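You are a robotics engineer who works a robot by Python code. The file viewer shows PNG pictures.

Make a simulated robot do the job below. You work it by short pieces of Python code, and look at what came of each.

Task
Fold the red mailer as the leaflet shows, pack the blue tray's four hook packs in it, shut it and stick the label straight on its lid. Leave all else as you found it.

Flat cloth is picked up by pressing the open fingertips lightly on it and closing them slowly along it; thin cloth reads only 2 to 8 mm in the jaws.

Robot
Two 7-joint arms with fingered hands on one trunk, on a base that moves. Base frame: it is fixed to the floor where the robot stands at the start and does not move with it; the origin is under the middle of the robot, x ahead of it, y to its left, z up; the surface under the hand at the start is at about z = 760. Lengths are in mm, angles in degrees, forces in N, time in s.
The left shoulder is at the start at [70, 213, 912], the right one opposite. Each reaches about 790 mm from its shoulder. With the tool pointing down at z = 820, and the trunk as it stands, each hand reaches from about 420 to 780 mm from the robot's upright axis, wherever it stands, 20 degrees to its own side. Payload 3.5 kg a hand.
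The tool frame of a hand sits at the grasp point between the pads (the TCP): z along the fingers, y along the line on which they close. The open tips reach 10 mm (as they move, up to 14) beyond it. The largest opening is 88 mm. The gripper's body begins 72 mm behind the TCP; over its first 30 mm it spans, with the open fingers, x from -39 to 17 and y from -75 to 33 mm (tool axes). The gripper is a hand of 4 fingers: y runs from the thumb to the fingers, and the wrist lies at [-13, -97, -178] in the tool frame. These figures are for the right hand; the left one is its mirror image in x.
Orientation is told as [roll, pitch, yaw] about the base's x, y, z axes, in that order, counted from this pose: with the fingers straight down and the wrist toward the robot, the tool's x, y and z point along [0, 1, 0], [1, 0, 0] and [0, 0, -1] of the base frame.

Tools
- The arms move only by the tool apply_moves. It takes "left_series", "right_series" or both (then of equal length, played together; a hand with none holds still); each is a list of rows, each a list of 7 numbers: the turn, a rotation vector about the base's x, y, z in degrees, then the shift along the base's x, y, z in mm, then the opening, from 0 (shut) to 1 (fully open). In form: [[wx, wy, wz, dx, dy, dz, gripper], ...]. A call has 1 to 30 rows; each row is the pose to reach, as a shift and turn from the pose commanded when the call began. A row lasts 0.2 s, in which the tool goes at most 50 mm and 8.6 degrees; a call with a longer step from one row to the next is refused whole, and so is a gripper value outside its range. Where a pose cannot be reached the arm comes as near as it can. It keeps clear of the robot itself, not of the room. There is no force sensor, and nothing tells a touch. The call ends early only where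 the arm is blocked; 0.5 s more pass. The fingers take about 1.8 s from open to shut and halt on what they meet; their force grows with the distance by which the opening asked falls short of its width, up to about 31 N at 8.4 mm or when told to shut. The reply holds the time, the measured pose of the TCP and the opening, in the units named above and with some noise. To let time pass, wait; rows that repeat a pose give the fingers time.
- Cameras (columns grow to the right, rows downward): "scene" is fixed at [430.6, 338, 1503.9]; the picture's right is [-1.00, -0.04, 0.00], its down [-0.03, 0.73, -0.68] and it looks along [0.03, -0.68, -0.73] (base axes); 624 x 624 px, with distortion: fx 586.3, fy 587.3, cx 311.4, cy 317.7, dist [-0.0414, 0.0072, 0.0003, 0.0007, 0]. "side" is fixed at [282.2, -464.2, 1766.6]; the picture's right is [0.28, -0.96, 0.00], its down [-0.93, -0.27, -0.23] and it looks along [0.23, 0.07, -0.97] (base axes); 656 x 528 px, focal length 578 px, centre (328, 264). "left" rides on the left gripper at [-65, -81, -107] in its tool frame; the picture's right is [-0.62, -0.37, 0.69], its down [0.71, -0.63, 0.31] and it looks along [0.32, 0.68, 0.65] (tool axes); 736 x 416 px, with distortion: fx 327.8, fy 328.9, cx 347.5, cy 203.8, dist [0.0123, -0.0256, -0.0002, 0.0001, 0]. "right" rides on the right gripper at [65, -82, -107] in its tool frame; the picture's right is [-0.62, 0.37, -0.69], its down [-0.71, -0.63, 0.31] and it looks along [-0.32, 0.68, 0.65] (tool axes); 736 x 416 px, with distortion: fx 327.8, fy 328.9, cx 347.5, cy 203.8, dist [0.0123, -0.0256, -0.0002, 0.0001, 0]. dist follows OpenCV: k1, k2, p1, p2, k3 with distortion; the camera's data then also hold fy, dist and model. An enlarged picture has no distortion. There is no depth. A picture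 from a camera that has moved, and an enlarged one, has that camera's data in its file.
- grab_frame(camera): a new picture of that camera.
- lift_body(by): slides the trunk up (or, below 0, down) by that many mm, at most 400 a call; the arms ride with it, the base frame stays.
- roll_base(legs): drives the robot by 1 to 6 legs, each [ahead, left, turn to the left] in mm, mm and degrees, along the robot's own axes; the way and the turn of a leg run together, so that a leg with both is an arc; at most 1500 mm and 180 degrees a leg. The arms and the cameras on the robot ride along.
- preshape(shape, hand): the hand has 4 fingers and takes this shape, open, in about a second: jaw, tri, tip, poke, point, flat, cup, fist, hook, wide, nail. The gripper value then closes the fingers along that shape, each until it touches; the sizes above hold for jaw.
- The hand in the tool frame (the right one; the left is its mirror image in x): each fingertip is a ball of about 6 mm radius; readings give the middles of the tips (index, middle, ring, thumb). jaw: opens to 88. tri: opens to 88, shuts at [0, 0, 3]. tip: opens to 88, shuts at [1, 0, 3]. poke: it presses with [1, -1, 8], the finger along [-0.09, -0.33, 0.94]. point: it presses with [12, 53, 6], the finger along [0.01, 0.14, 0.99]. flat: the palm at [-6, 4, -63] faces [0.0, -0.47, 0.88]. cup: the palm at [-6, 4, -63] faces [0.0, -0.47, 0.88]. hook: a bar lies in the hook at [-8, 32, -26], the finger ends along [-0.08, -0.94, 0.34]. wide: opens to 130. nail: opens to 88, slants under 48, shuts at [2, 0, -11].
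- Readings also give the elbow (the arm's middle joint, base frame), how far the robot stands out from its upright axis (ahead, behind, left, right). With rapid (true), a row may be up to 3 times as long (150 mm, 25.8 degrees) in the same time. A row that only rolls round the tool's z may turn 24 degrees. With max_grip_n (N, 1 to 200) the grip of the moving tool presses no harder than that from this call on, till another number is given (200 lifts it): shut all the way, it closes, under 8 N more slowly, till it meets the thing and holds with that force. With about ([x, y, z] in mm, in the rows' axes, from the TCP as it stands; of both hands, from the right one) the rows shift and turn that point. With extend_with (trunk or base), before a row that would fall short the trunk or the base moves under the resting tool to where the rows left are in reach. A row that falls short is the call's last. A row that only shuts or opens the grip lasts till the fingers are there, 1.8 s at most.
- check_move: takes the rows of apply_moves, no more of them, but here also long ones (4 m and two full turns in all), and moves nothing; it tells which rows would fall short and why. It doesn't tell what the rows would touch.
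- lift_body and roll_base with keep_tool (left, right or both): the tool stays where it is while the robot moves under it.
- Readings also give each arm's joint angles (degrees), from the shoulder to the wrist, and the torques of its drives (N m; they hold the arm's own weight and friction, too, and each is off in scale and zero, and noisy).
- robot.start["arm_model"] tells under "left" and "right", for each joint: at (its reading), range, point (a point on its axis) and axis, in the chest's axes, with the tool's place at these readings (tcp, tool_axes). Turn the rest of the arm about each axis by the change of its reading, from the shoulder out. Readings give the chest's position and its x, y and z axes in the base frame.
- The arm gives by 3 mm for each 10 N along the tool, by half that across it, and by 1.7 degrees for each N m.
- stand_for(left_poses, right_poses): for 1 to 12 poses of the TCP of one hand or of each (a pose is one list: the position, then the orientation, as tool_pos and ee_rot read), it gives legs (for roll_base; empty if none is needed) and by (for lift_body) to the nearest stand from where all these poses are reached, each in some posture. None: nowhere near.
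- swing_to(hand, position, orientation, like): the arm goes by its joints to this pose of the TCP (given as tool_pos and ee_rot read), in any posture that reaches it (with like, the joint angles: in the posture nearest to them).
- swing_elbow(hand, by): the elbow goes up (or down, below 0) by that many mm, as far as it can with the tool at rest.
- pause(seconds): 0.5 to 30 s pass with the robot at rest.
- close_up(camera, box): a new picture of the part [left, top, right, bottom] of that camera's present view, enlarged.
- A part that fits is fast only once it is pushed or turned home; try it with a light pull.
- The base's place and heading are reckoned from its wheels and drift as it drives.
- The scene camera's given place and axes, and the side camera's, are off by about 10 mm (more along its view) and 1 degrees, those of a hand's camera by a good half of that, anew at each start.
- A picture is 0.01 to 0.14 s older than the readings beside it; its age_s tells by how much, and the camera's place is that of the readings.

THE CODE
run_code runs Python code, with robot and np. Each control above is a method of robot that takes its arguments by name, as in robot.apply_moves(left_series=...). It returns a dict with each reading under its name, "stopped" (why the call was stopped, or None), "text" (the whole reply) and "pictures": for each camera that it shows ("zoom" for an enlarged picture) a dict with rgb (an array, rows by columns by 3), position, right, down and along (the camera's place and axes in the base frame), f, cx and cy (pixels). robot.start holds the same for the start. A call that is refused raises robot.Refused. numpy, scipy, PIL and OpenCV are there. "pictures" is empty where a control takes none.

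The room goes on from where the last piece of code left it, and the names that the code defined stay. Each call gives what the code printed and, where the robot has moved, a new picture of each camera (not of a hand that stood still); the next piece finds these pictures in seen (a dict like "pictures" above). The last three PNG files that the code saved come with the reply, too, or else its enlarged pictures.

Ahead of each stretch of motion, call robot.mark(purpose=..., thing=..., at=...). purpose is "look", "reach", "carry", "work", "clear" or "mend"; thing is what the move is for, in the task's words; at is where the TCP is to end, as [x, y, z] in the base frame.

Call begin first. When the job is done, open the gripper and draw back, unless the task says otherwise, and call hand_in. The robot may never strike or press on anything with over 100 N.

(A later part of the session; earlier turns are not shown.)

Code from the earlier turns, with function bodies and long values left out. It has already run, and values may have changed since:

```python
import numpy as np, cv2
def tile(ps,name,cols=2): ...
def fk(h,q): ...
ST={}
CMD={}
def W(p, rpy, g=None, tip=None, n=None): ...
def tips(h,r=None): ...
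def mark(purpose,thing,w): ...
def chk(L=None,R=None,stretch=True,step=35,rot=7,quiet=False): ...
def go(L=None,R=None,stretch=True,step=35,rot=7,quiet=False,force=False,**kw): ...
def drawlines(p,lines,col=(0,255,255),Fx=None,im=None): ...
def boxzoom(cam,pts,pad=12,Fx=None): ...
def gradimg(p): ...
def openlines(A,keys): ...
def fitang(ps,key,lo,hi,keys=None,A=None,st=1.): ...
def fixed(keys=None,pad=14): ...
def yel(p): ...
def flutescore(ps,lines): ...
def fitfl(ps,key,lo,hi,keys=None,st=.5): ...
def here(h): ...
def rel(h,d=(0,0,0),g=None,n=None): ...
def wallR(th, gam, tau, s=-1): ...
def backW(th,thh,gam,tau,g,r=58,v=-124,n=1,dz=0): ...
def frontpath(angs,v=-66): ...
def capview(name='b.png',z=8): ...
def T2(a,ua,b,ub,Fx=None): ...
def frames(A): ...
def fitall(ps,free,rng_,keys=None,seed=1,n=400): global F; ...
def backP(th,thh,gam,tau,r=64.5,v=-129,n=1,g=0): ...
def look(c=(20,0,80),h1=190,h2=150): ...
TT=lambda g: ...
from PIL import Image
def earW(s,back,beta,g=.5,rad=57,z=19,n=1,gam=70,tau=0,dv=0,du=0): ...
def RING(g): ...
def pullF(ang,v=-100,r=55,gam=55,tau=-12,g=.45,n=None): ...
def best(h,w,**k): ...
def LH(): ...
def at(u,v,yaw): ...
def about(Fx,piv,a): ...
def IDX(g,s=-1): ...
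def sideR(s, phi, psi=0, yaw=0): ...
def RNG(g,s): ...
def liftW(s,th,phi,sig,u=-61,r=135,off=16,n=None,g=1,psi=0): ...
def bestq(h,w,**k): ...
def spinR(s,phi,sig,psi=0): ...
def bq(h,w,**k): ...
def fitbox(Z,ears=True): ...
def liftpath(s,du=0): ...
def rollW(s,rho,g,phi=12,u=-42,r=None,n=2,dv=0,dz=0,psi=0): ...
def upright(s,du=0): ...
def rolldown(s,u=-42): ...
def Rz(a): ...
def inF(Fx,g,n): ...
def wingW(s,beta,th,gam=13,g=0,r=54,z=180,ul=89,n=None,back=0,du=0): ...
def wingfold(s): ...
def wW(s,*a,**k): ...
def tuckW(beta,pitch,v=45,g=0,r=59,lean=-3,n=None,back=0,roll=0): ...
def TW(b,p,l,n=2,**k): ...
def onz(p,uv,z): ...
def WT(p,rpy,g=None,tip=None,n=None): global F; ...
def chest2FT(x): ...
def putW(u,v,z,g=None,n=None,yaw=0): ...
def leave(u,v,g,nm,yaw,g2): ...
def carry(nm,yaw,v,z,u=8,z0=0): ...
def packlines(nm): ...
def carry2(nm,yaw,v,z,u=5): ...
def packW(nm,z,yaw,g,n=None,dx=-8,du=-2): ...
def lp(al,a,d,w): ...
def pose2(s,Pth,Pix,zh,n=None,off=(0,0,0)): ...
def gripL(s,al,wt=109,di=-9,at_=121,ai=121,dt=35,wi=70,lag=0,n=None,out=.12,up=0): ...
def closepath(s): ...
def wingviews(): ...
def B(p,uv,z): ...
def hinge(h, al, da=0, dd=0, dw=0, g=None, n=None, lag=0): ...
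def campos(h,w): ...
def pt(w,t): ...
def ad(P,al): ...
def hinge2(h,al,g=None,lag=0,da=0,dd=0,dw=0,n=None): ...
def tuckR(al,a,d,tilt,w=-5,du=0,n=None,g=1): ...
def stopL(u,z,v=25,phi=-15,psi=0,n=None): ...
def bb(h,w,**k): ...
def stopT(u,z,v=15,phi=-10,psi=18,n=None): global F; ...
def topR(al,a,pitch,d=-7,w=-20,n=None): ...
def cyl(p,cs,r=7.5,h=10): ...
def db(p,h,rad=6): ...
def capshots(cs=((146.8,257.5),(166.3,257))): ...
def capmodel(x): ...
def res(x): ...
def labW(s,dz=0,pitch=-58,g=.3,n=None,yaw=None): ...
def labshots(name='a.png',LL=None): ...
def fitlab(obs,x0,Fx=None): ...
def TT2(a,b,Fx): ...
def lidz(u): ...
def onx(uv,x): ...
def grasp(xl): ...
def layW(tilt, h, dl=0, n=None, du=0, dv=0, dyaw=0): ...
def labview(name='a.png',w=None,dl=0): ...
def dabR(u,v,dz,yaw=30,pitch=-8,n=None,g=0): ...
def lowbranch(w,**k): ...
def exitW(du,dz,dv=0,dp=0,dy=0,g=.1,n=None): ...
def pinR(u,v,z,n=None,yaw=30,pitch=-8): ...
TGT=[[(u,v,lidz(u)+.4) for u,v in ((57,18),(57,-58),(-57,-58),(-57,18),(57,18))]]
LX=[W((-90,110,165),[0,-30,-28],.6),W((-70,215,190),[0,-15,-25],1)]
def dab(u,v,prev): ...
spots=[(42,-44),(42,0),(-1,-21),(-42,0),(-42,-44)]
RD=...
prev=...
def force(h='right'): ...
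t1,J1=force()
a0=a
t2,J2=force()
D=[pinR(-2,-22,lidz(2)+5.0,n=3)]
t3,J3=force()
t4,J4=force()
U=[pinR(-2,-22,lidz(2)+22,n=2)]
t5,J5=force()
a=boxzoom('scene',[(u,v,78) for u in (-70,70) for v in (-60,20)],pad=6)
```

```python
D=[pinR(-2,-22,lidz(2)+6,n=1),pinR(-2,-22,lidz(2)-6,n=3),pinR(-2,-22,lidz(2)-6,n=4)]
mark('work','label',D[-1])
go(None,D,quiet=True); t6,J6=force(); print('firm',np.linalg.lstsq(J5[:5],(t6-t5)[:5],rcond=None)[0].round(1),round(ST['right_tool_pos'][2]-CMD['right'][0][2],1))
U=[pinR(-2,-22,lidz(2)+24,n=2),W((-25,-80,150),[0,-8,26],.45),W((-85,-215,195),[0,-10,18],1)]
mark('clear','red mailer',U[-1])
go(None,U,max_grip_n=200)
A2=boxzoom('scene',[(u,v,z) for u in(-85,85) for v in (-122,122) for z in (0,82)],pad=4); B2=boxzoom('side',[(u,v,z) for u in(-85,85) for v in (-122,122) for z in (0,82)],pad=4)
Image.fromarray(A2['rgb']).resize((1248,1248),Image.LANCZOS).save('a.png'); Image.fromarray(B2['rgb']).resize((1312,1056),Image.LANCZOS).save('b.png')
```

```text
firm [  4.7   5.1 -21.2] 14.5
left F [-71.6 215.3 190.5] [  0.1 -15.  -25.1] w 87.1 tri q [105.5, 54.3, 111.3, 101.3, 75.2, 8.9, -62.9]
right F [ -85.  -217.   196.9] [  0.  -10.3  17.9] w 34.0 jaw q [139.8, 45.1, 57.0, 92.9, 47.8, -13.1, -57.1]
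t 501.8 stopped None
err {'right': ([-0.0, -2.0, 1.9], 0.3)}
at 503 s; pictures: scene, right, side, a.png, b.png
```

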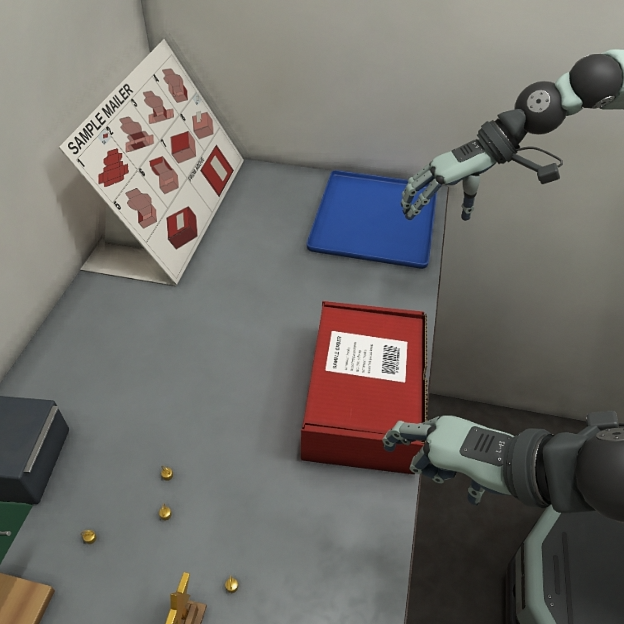

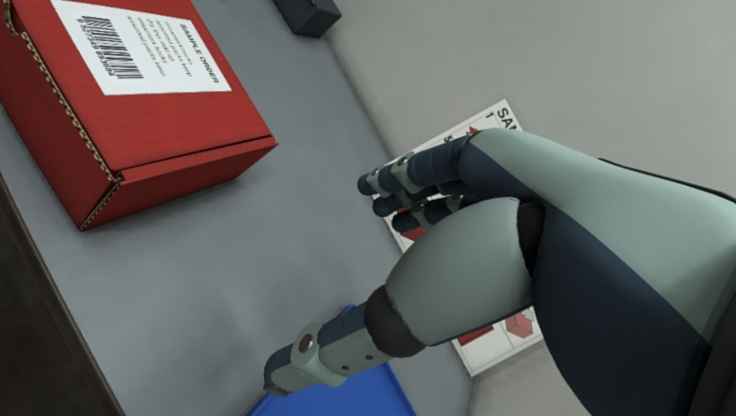

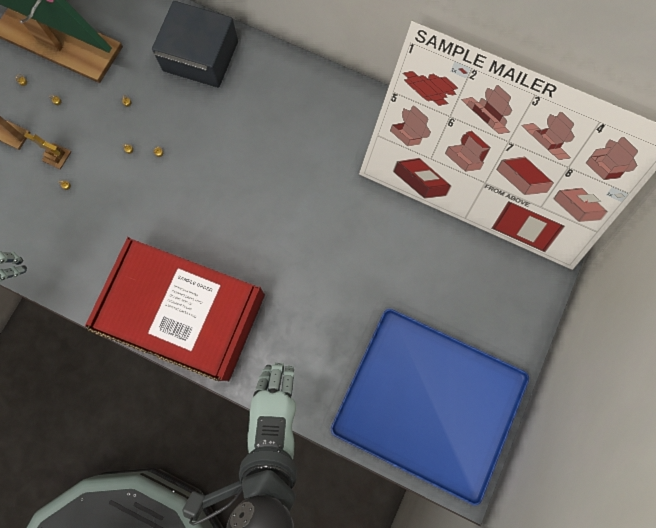

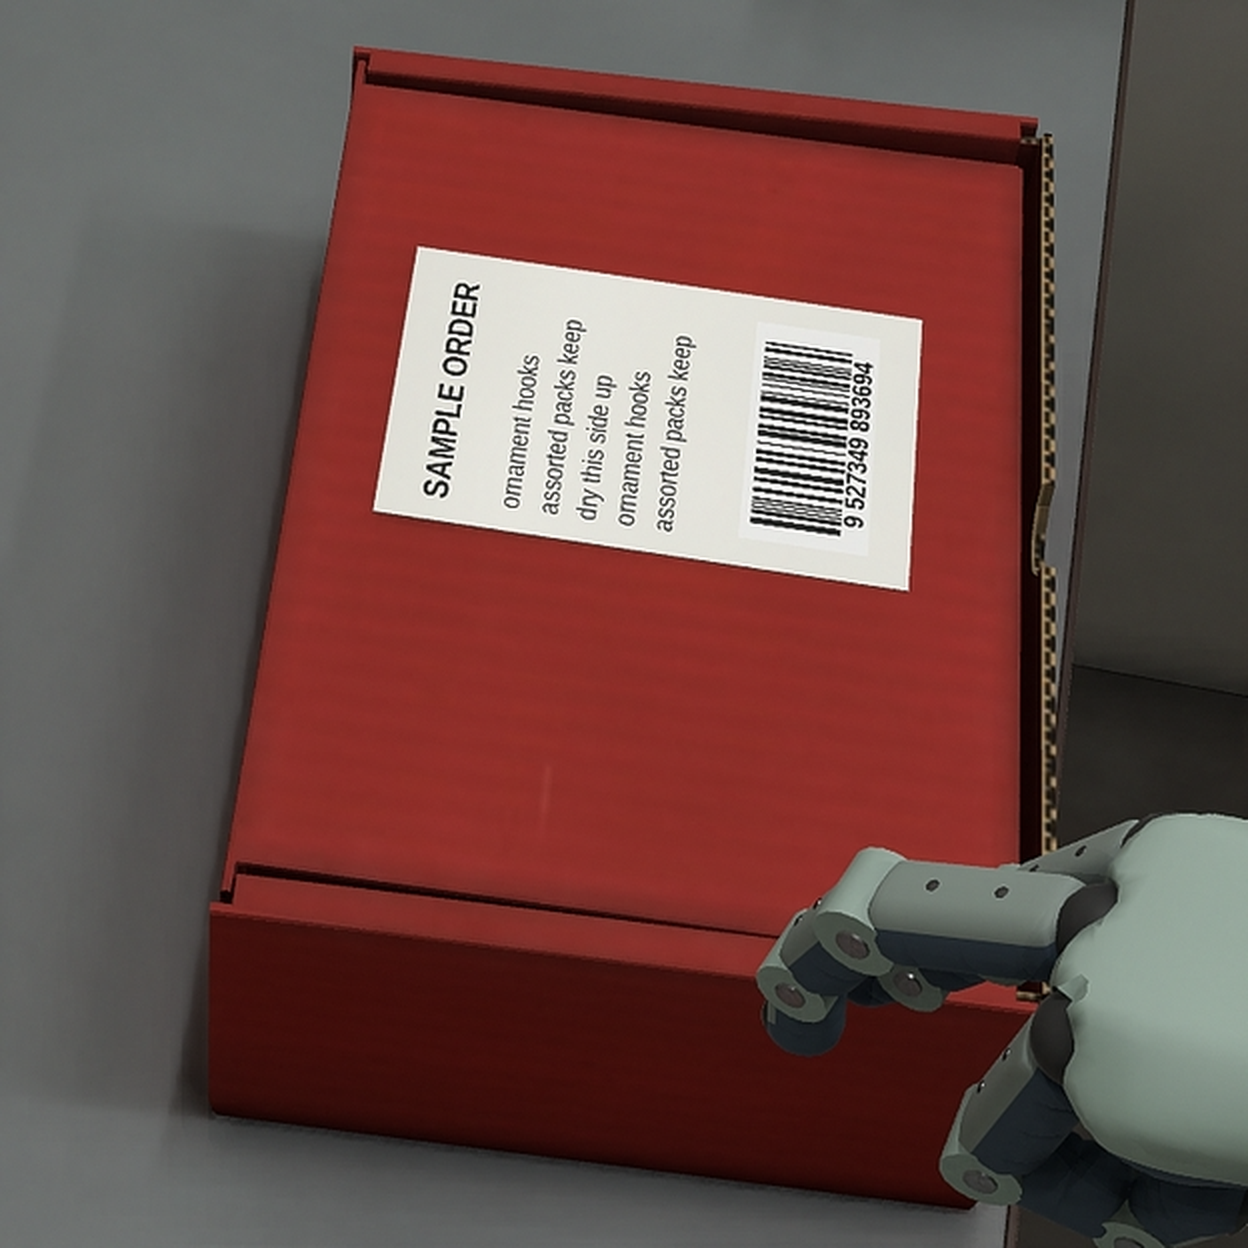

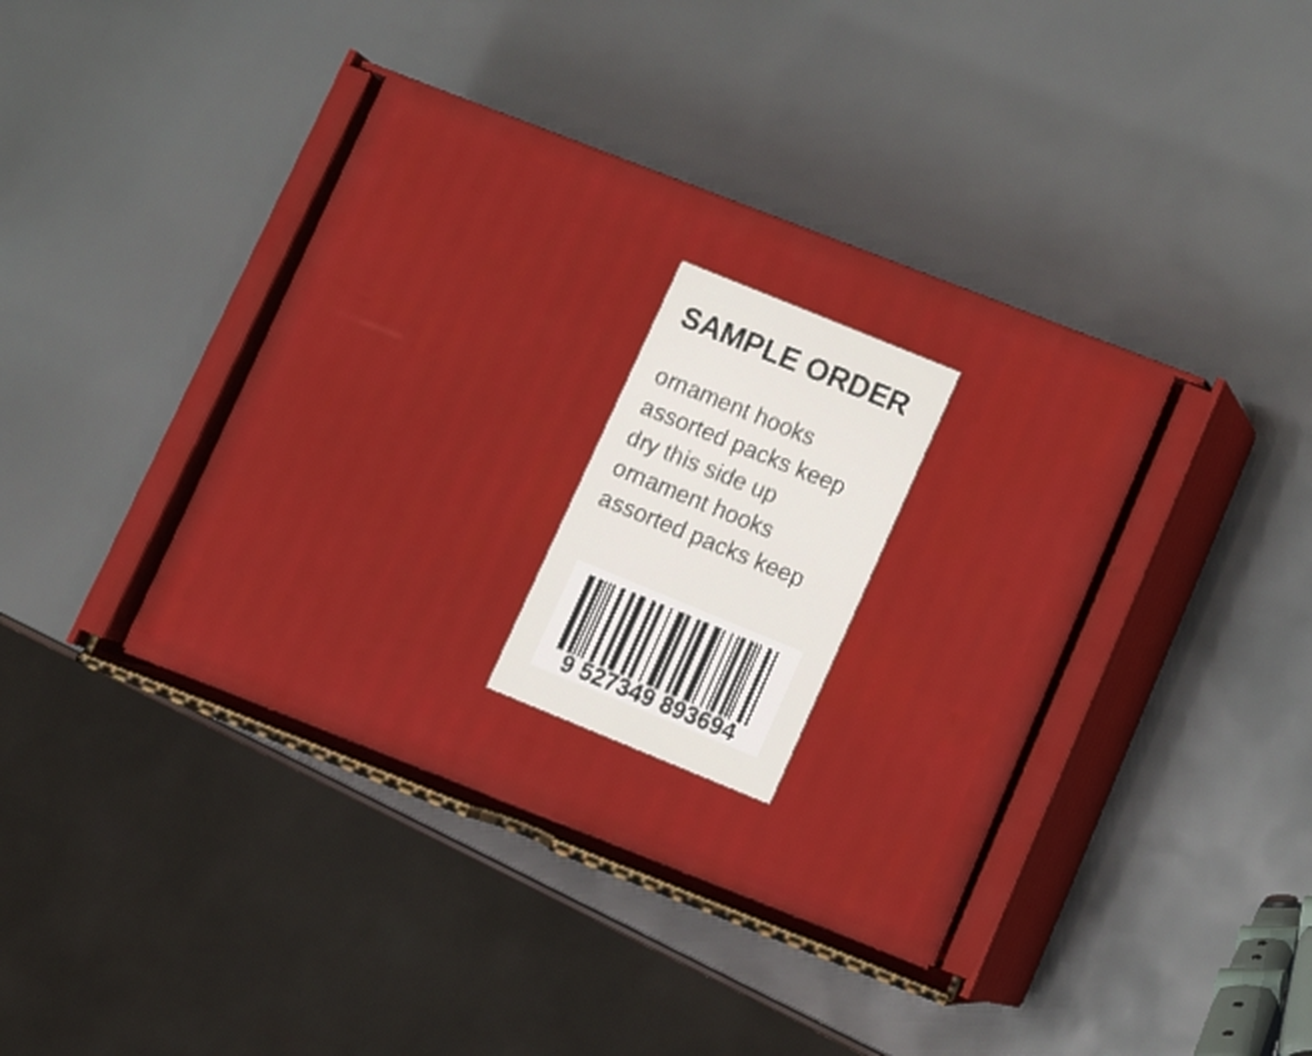

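```python
h2=lambda t:(t[0]/2,t[1]/2)
xl,CL=fitlab([(A2,{'FR':h2((418,246)),'NR':h2((922,321)),'NL':h2((909,591)),'FL':h2((373,511))}),(B2,{'FL':h2((682,261)),'FR':h2((961,374)),'NR':h2((771,804)),'NL':h2((486,687))})],[2,-20,78,0,-2,0])
for k,(a_,b_) in {'lid BR':((368,85),(1172,379)),'lid FR':((1022,167),(932,967)),'lid BL':((238,861),(385,77))}.items(): print(k,T2(A2,h2(a_),B2,h2(b_))[0])
N={c:robot.grab_frame(camera=c)['pictures'][c]['rgb'] for c in ('scene','side')}; S0={c:robot.start['pictures'][c]['rgb'] for c in N}
tile([S0['scene'],N['scene'],S0['side'],N['side']],'a.png')
tile([np.clip(np.abs(N[c].astype(int)-S0[c].astype(int))*3,0,255).astype(np.uint8) for c in N],'b.png')
capview('c.png',z=8)
```

```text
label [  2.7 -18.8  78.1   0.1  -2.1  -1. ] res [-0.2  0.4  0.  -0.1 -0.2  0.1  0.2 -0.4  0.2  0.1 -0.1 -0.5 -0.6  0.3
  0.3  0.3]
lid BR [  76.1 -107.1   79.5]
lid FR [ -76.9 -107.5   74.7]
lid BL [ 77.1 108.1  79.6]
at 503 s; pictures: a.png, b.png, c.png
```

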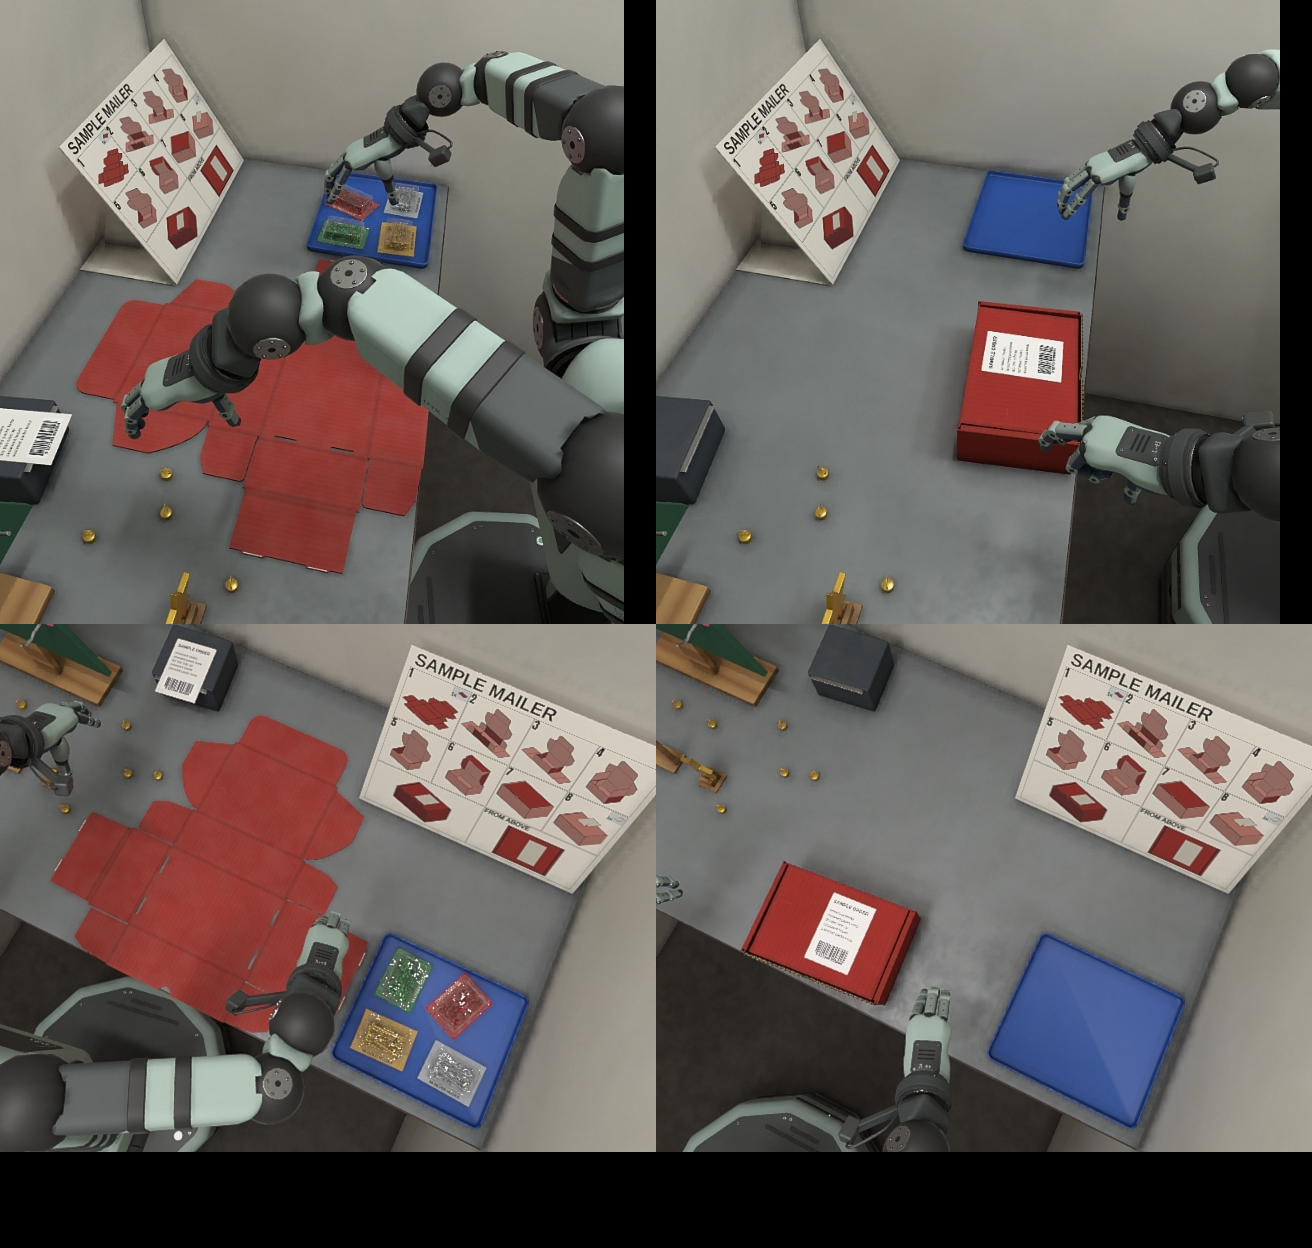

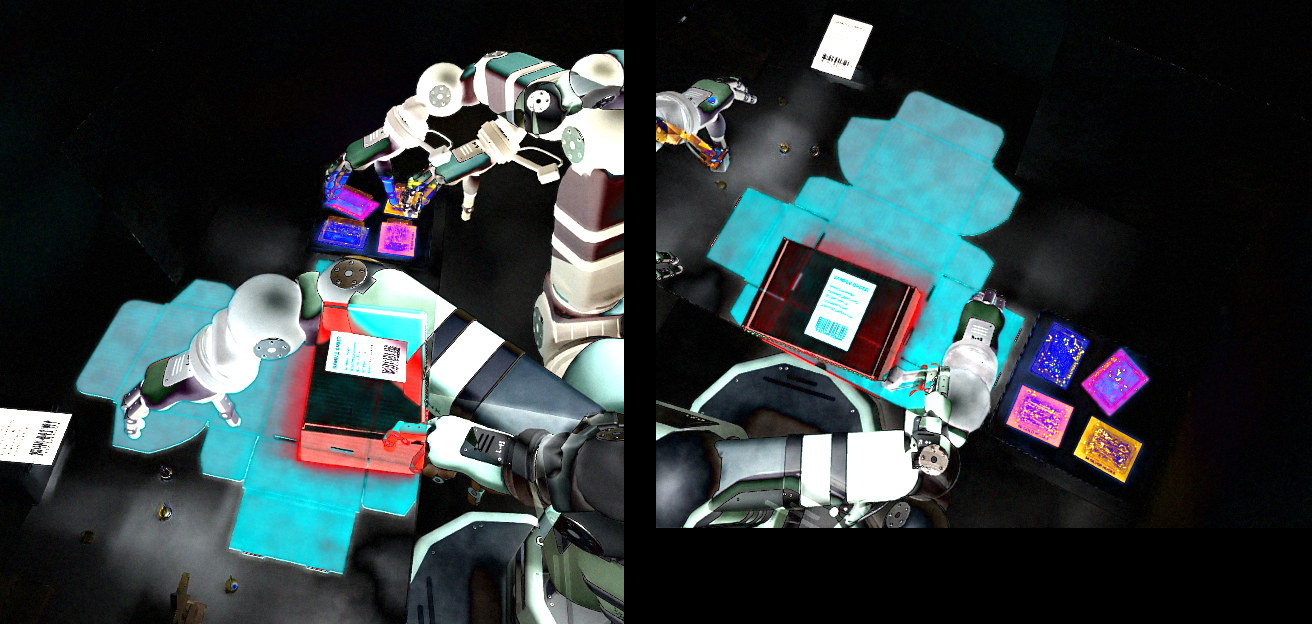

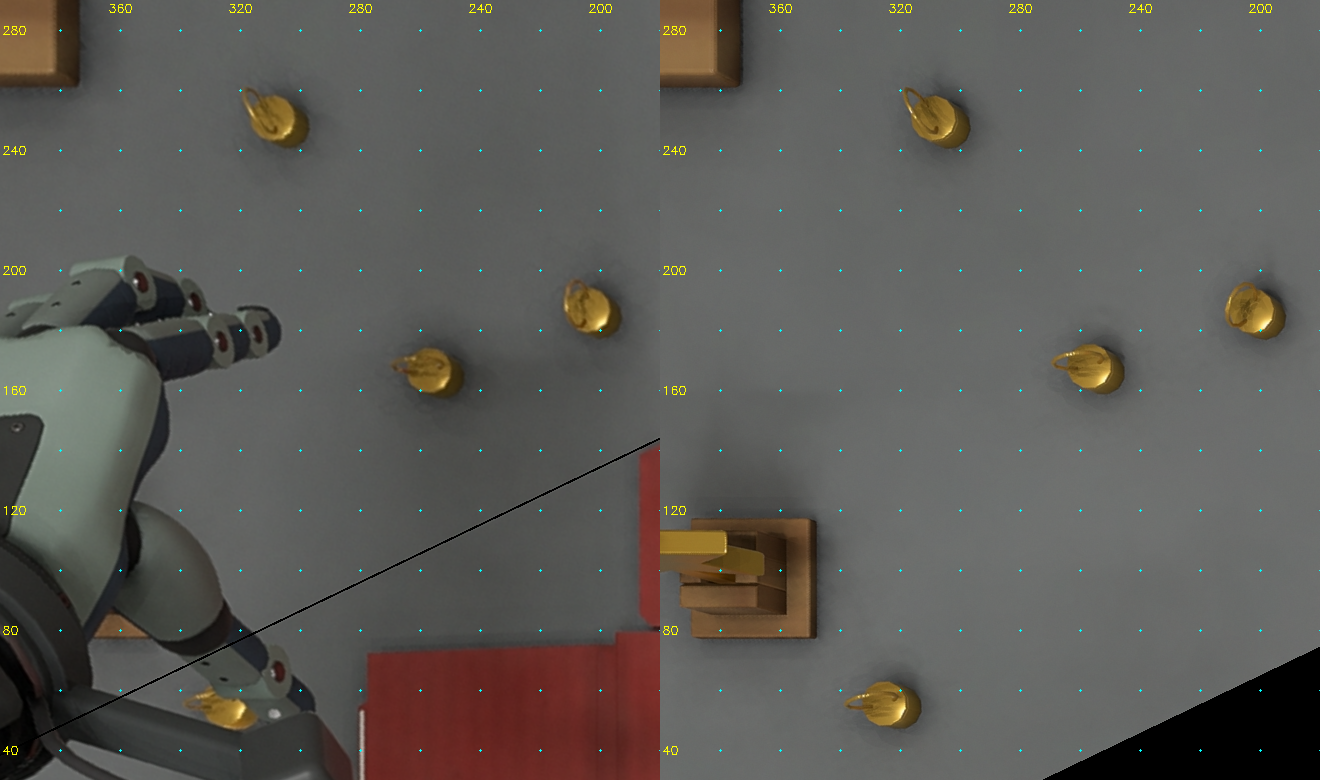

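Request:
hand_in()

```text
Handed in.
```

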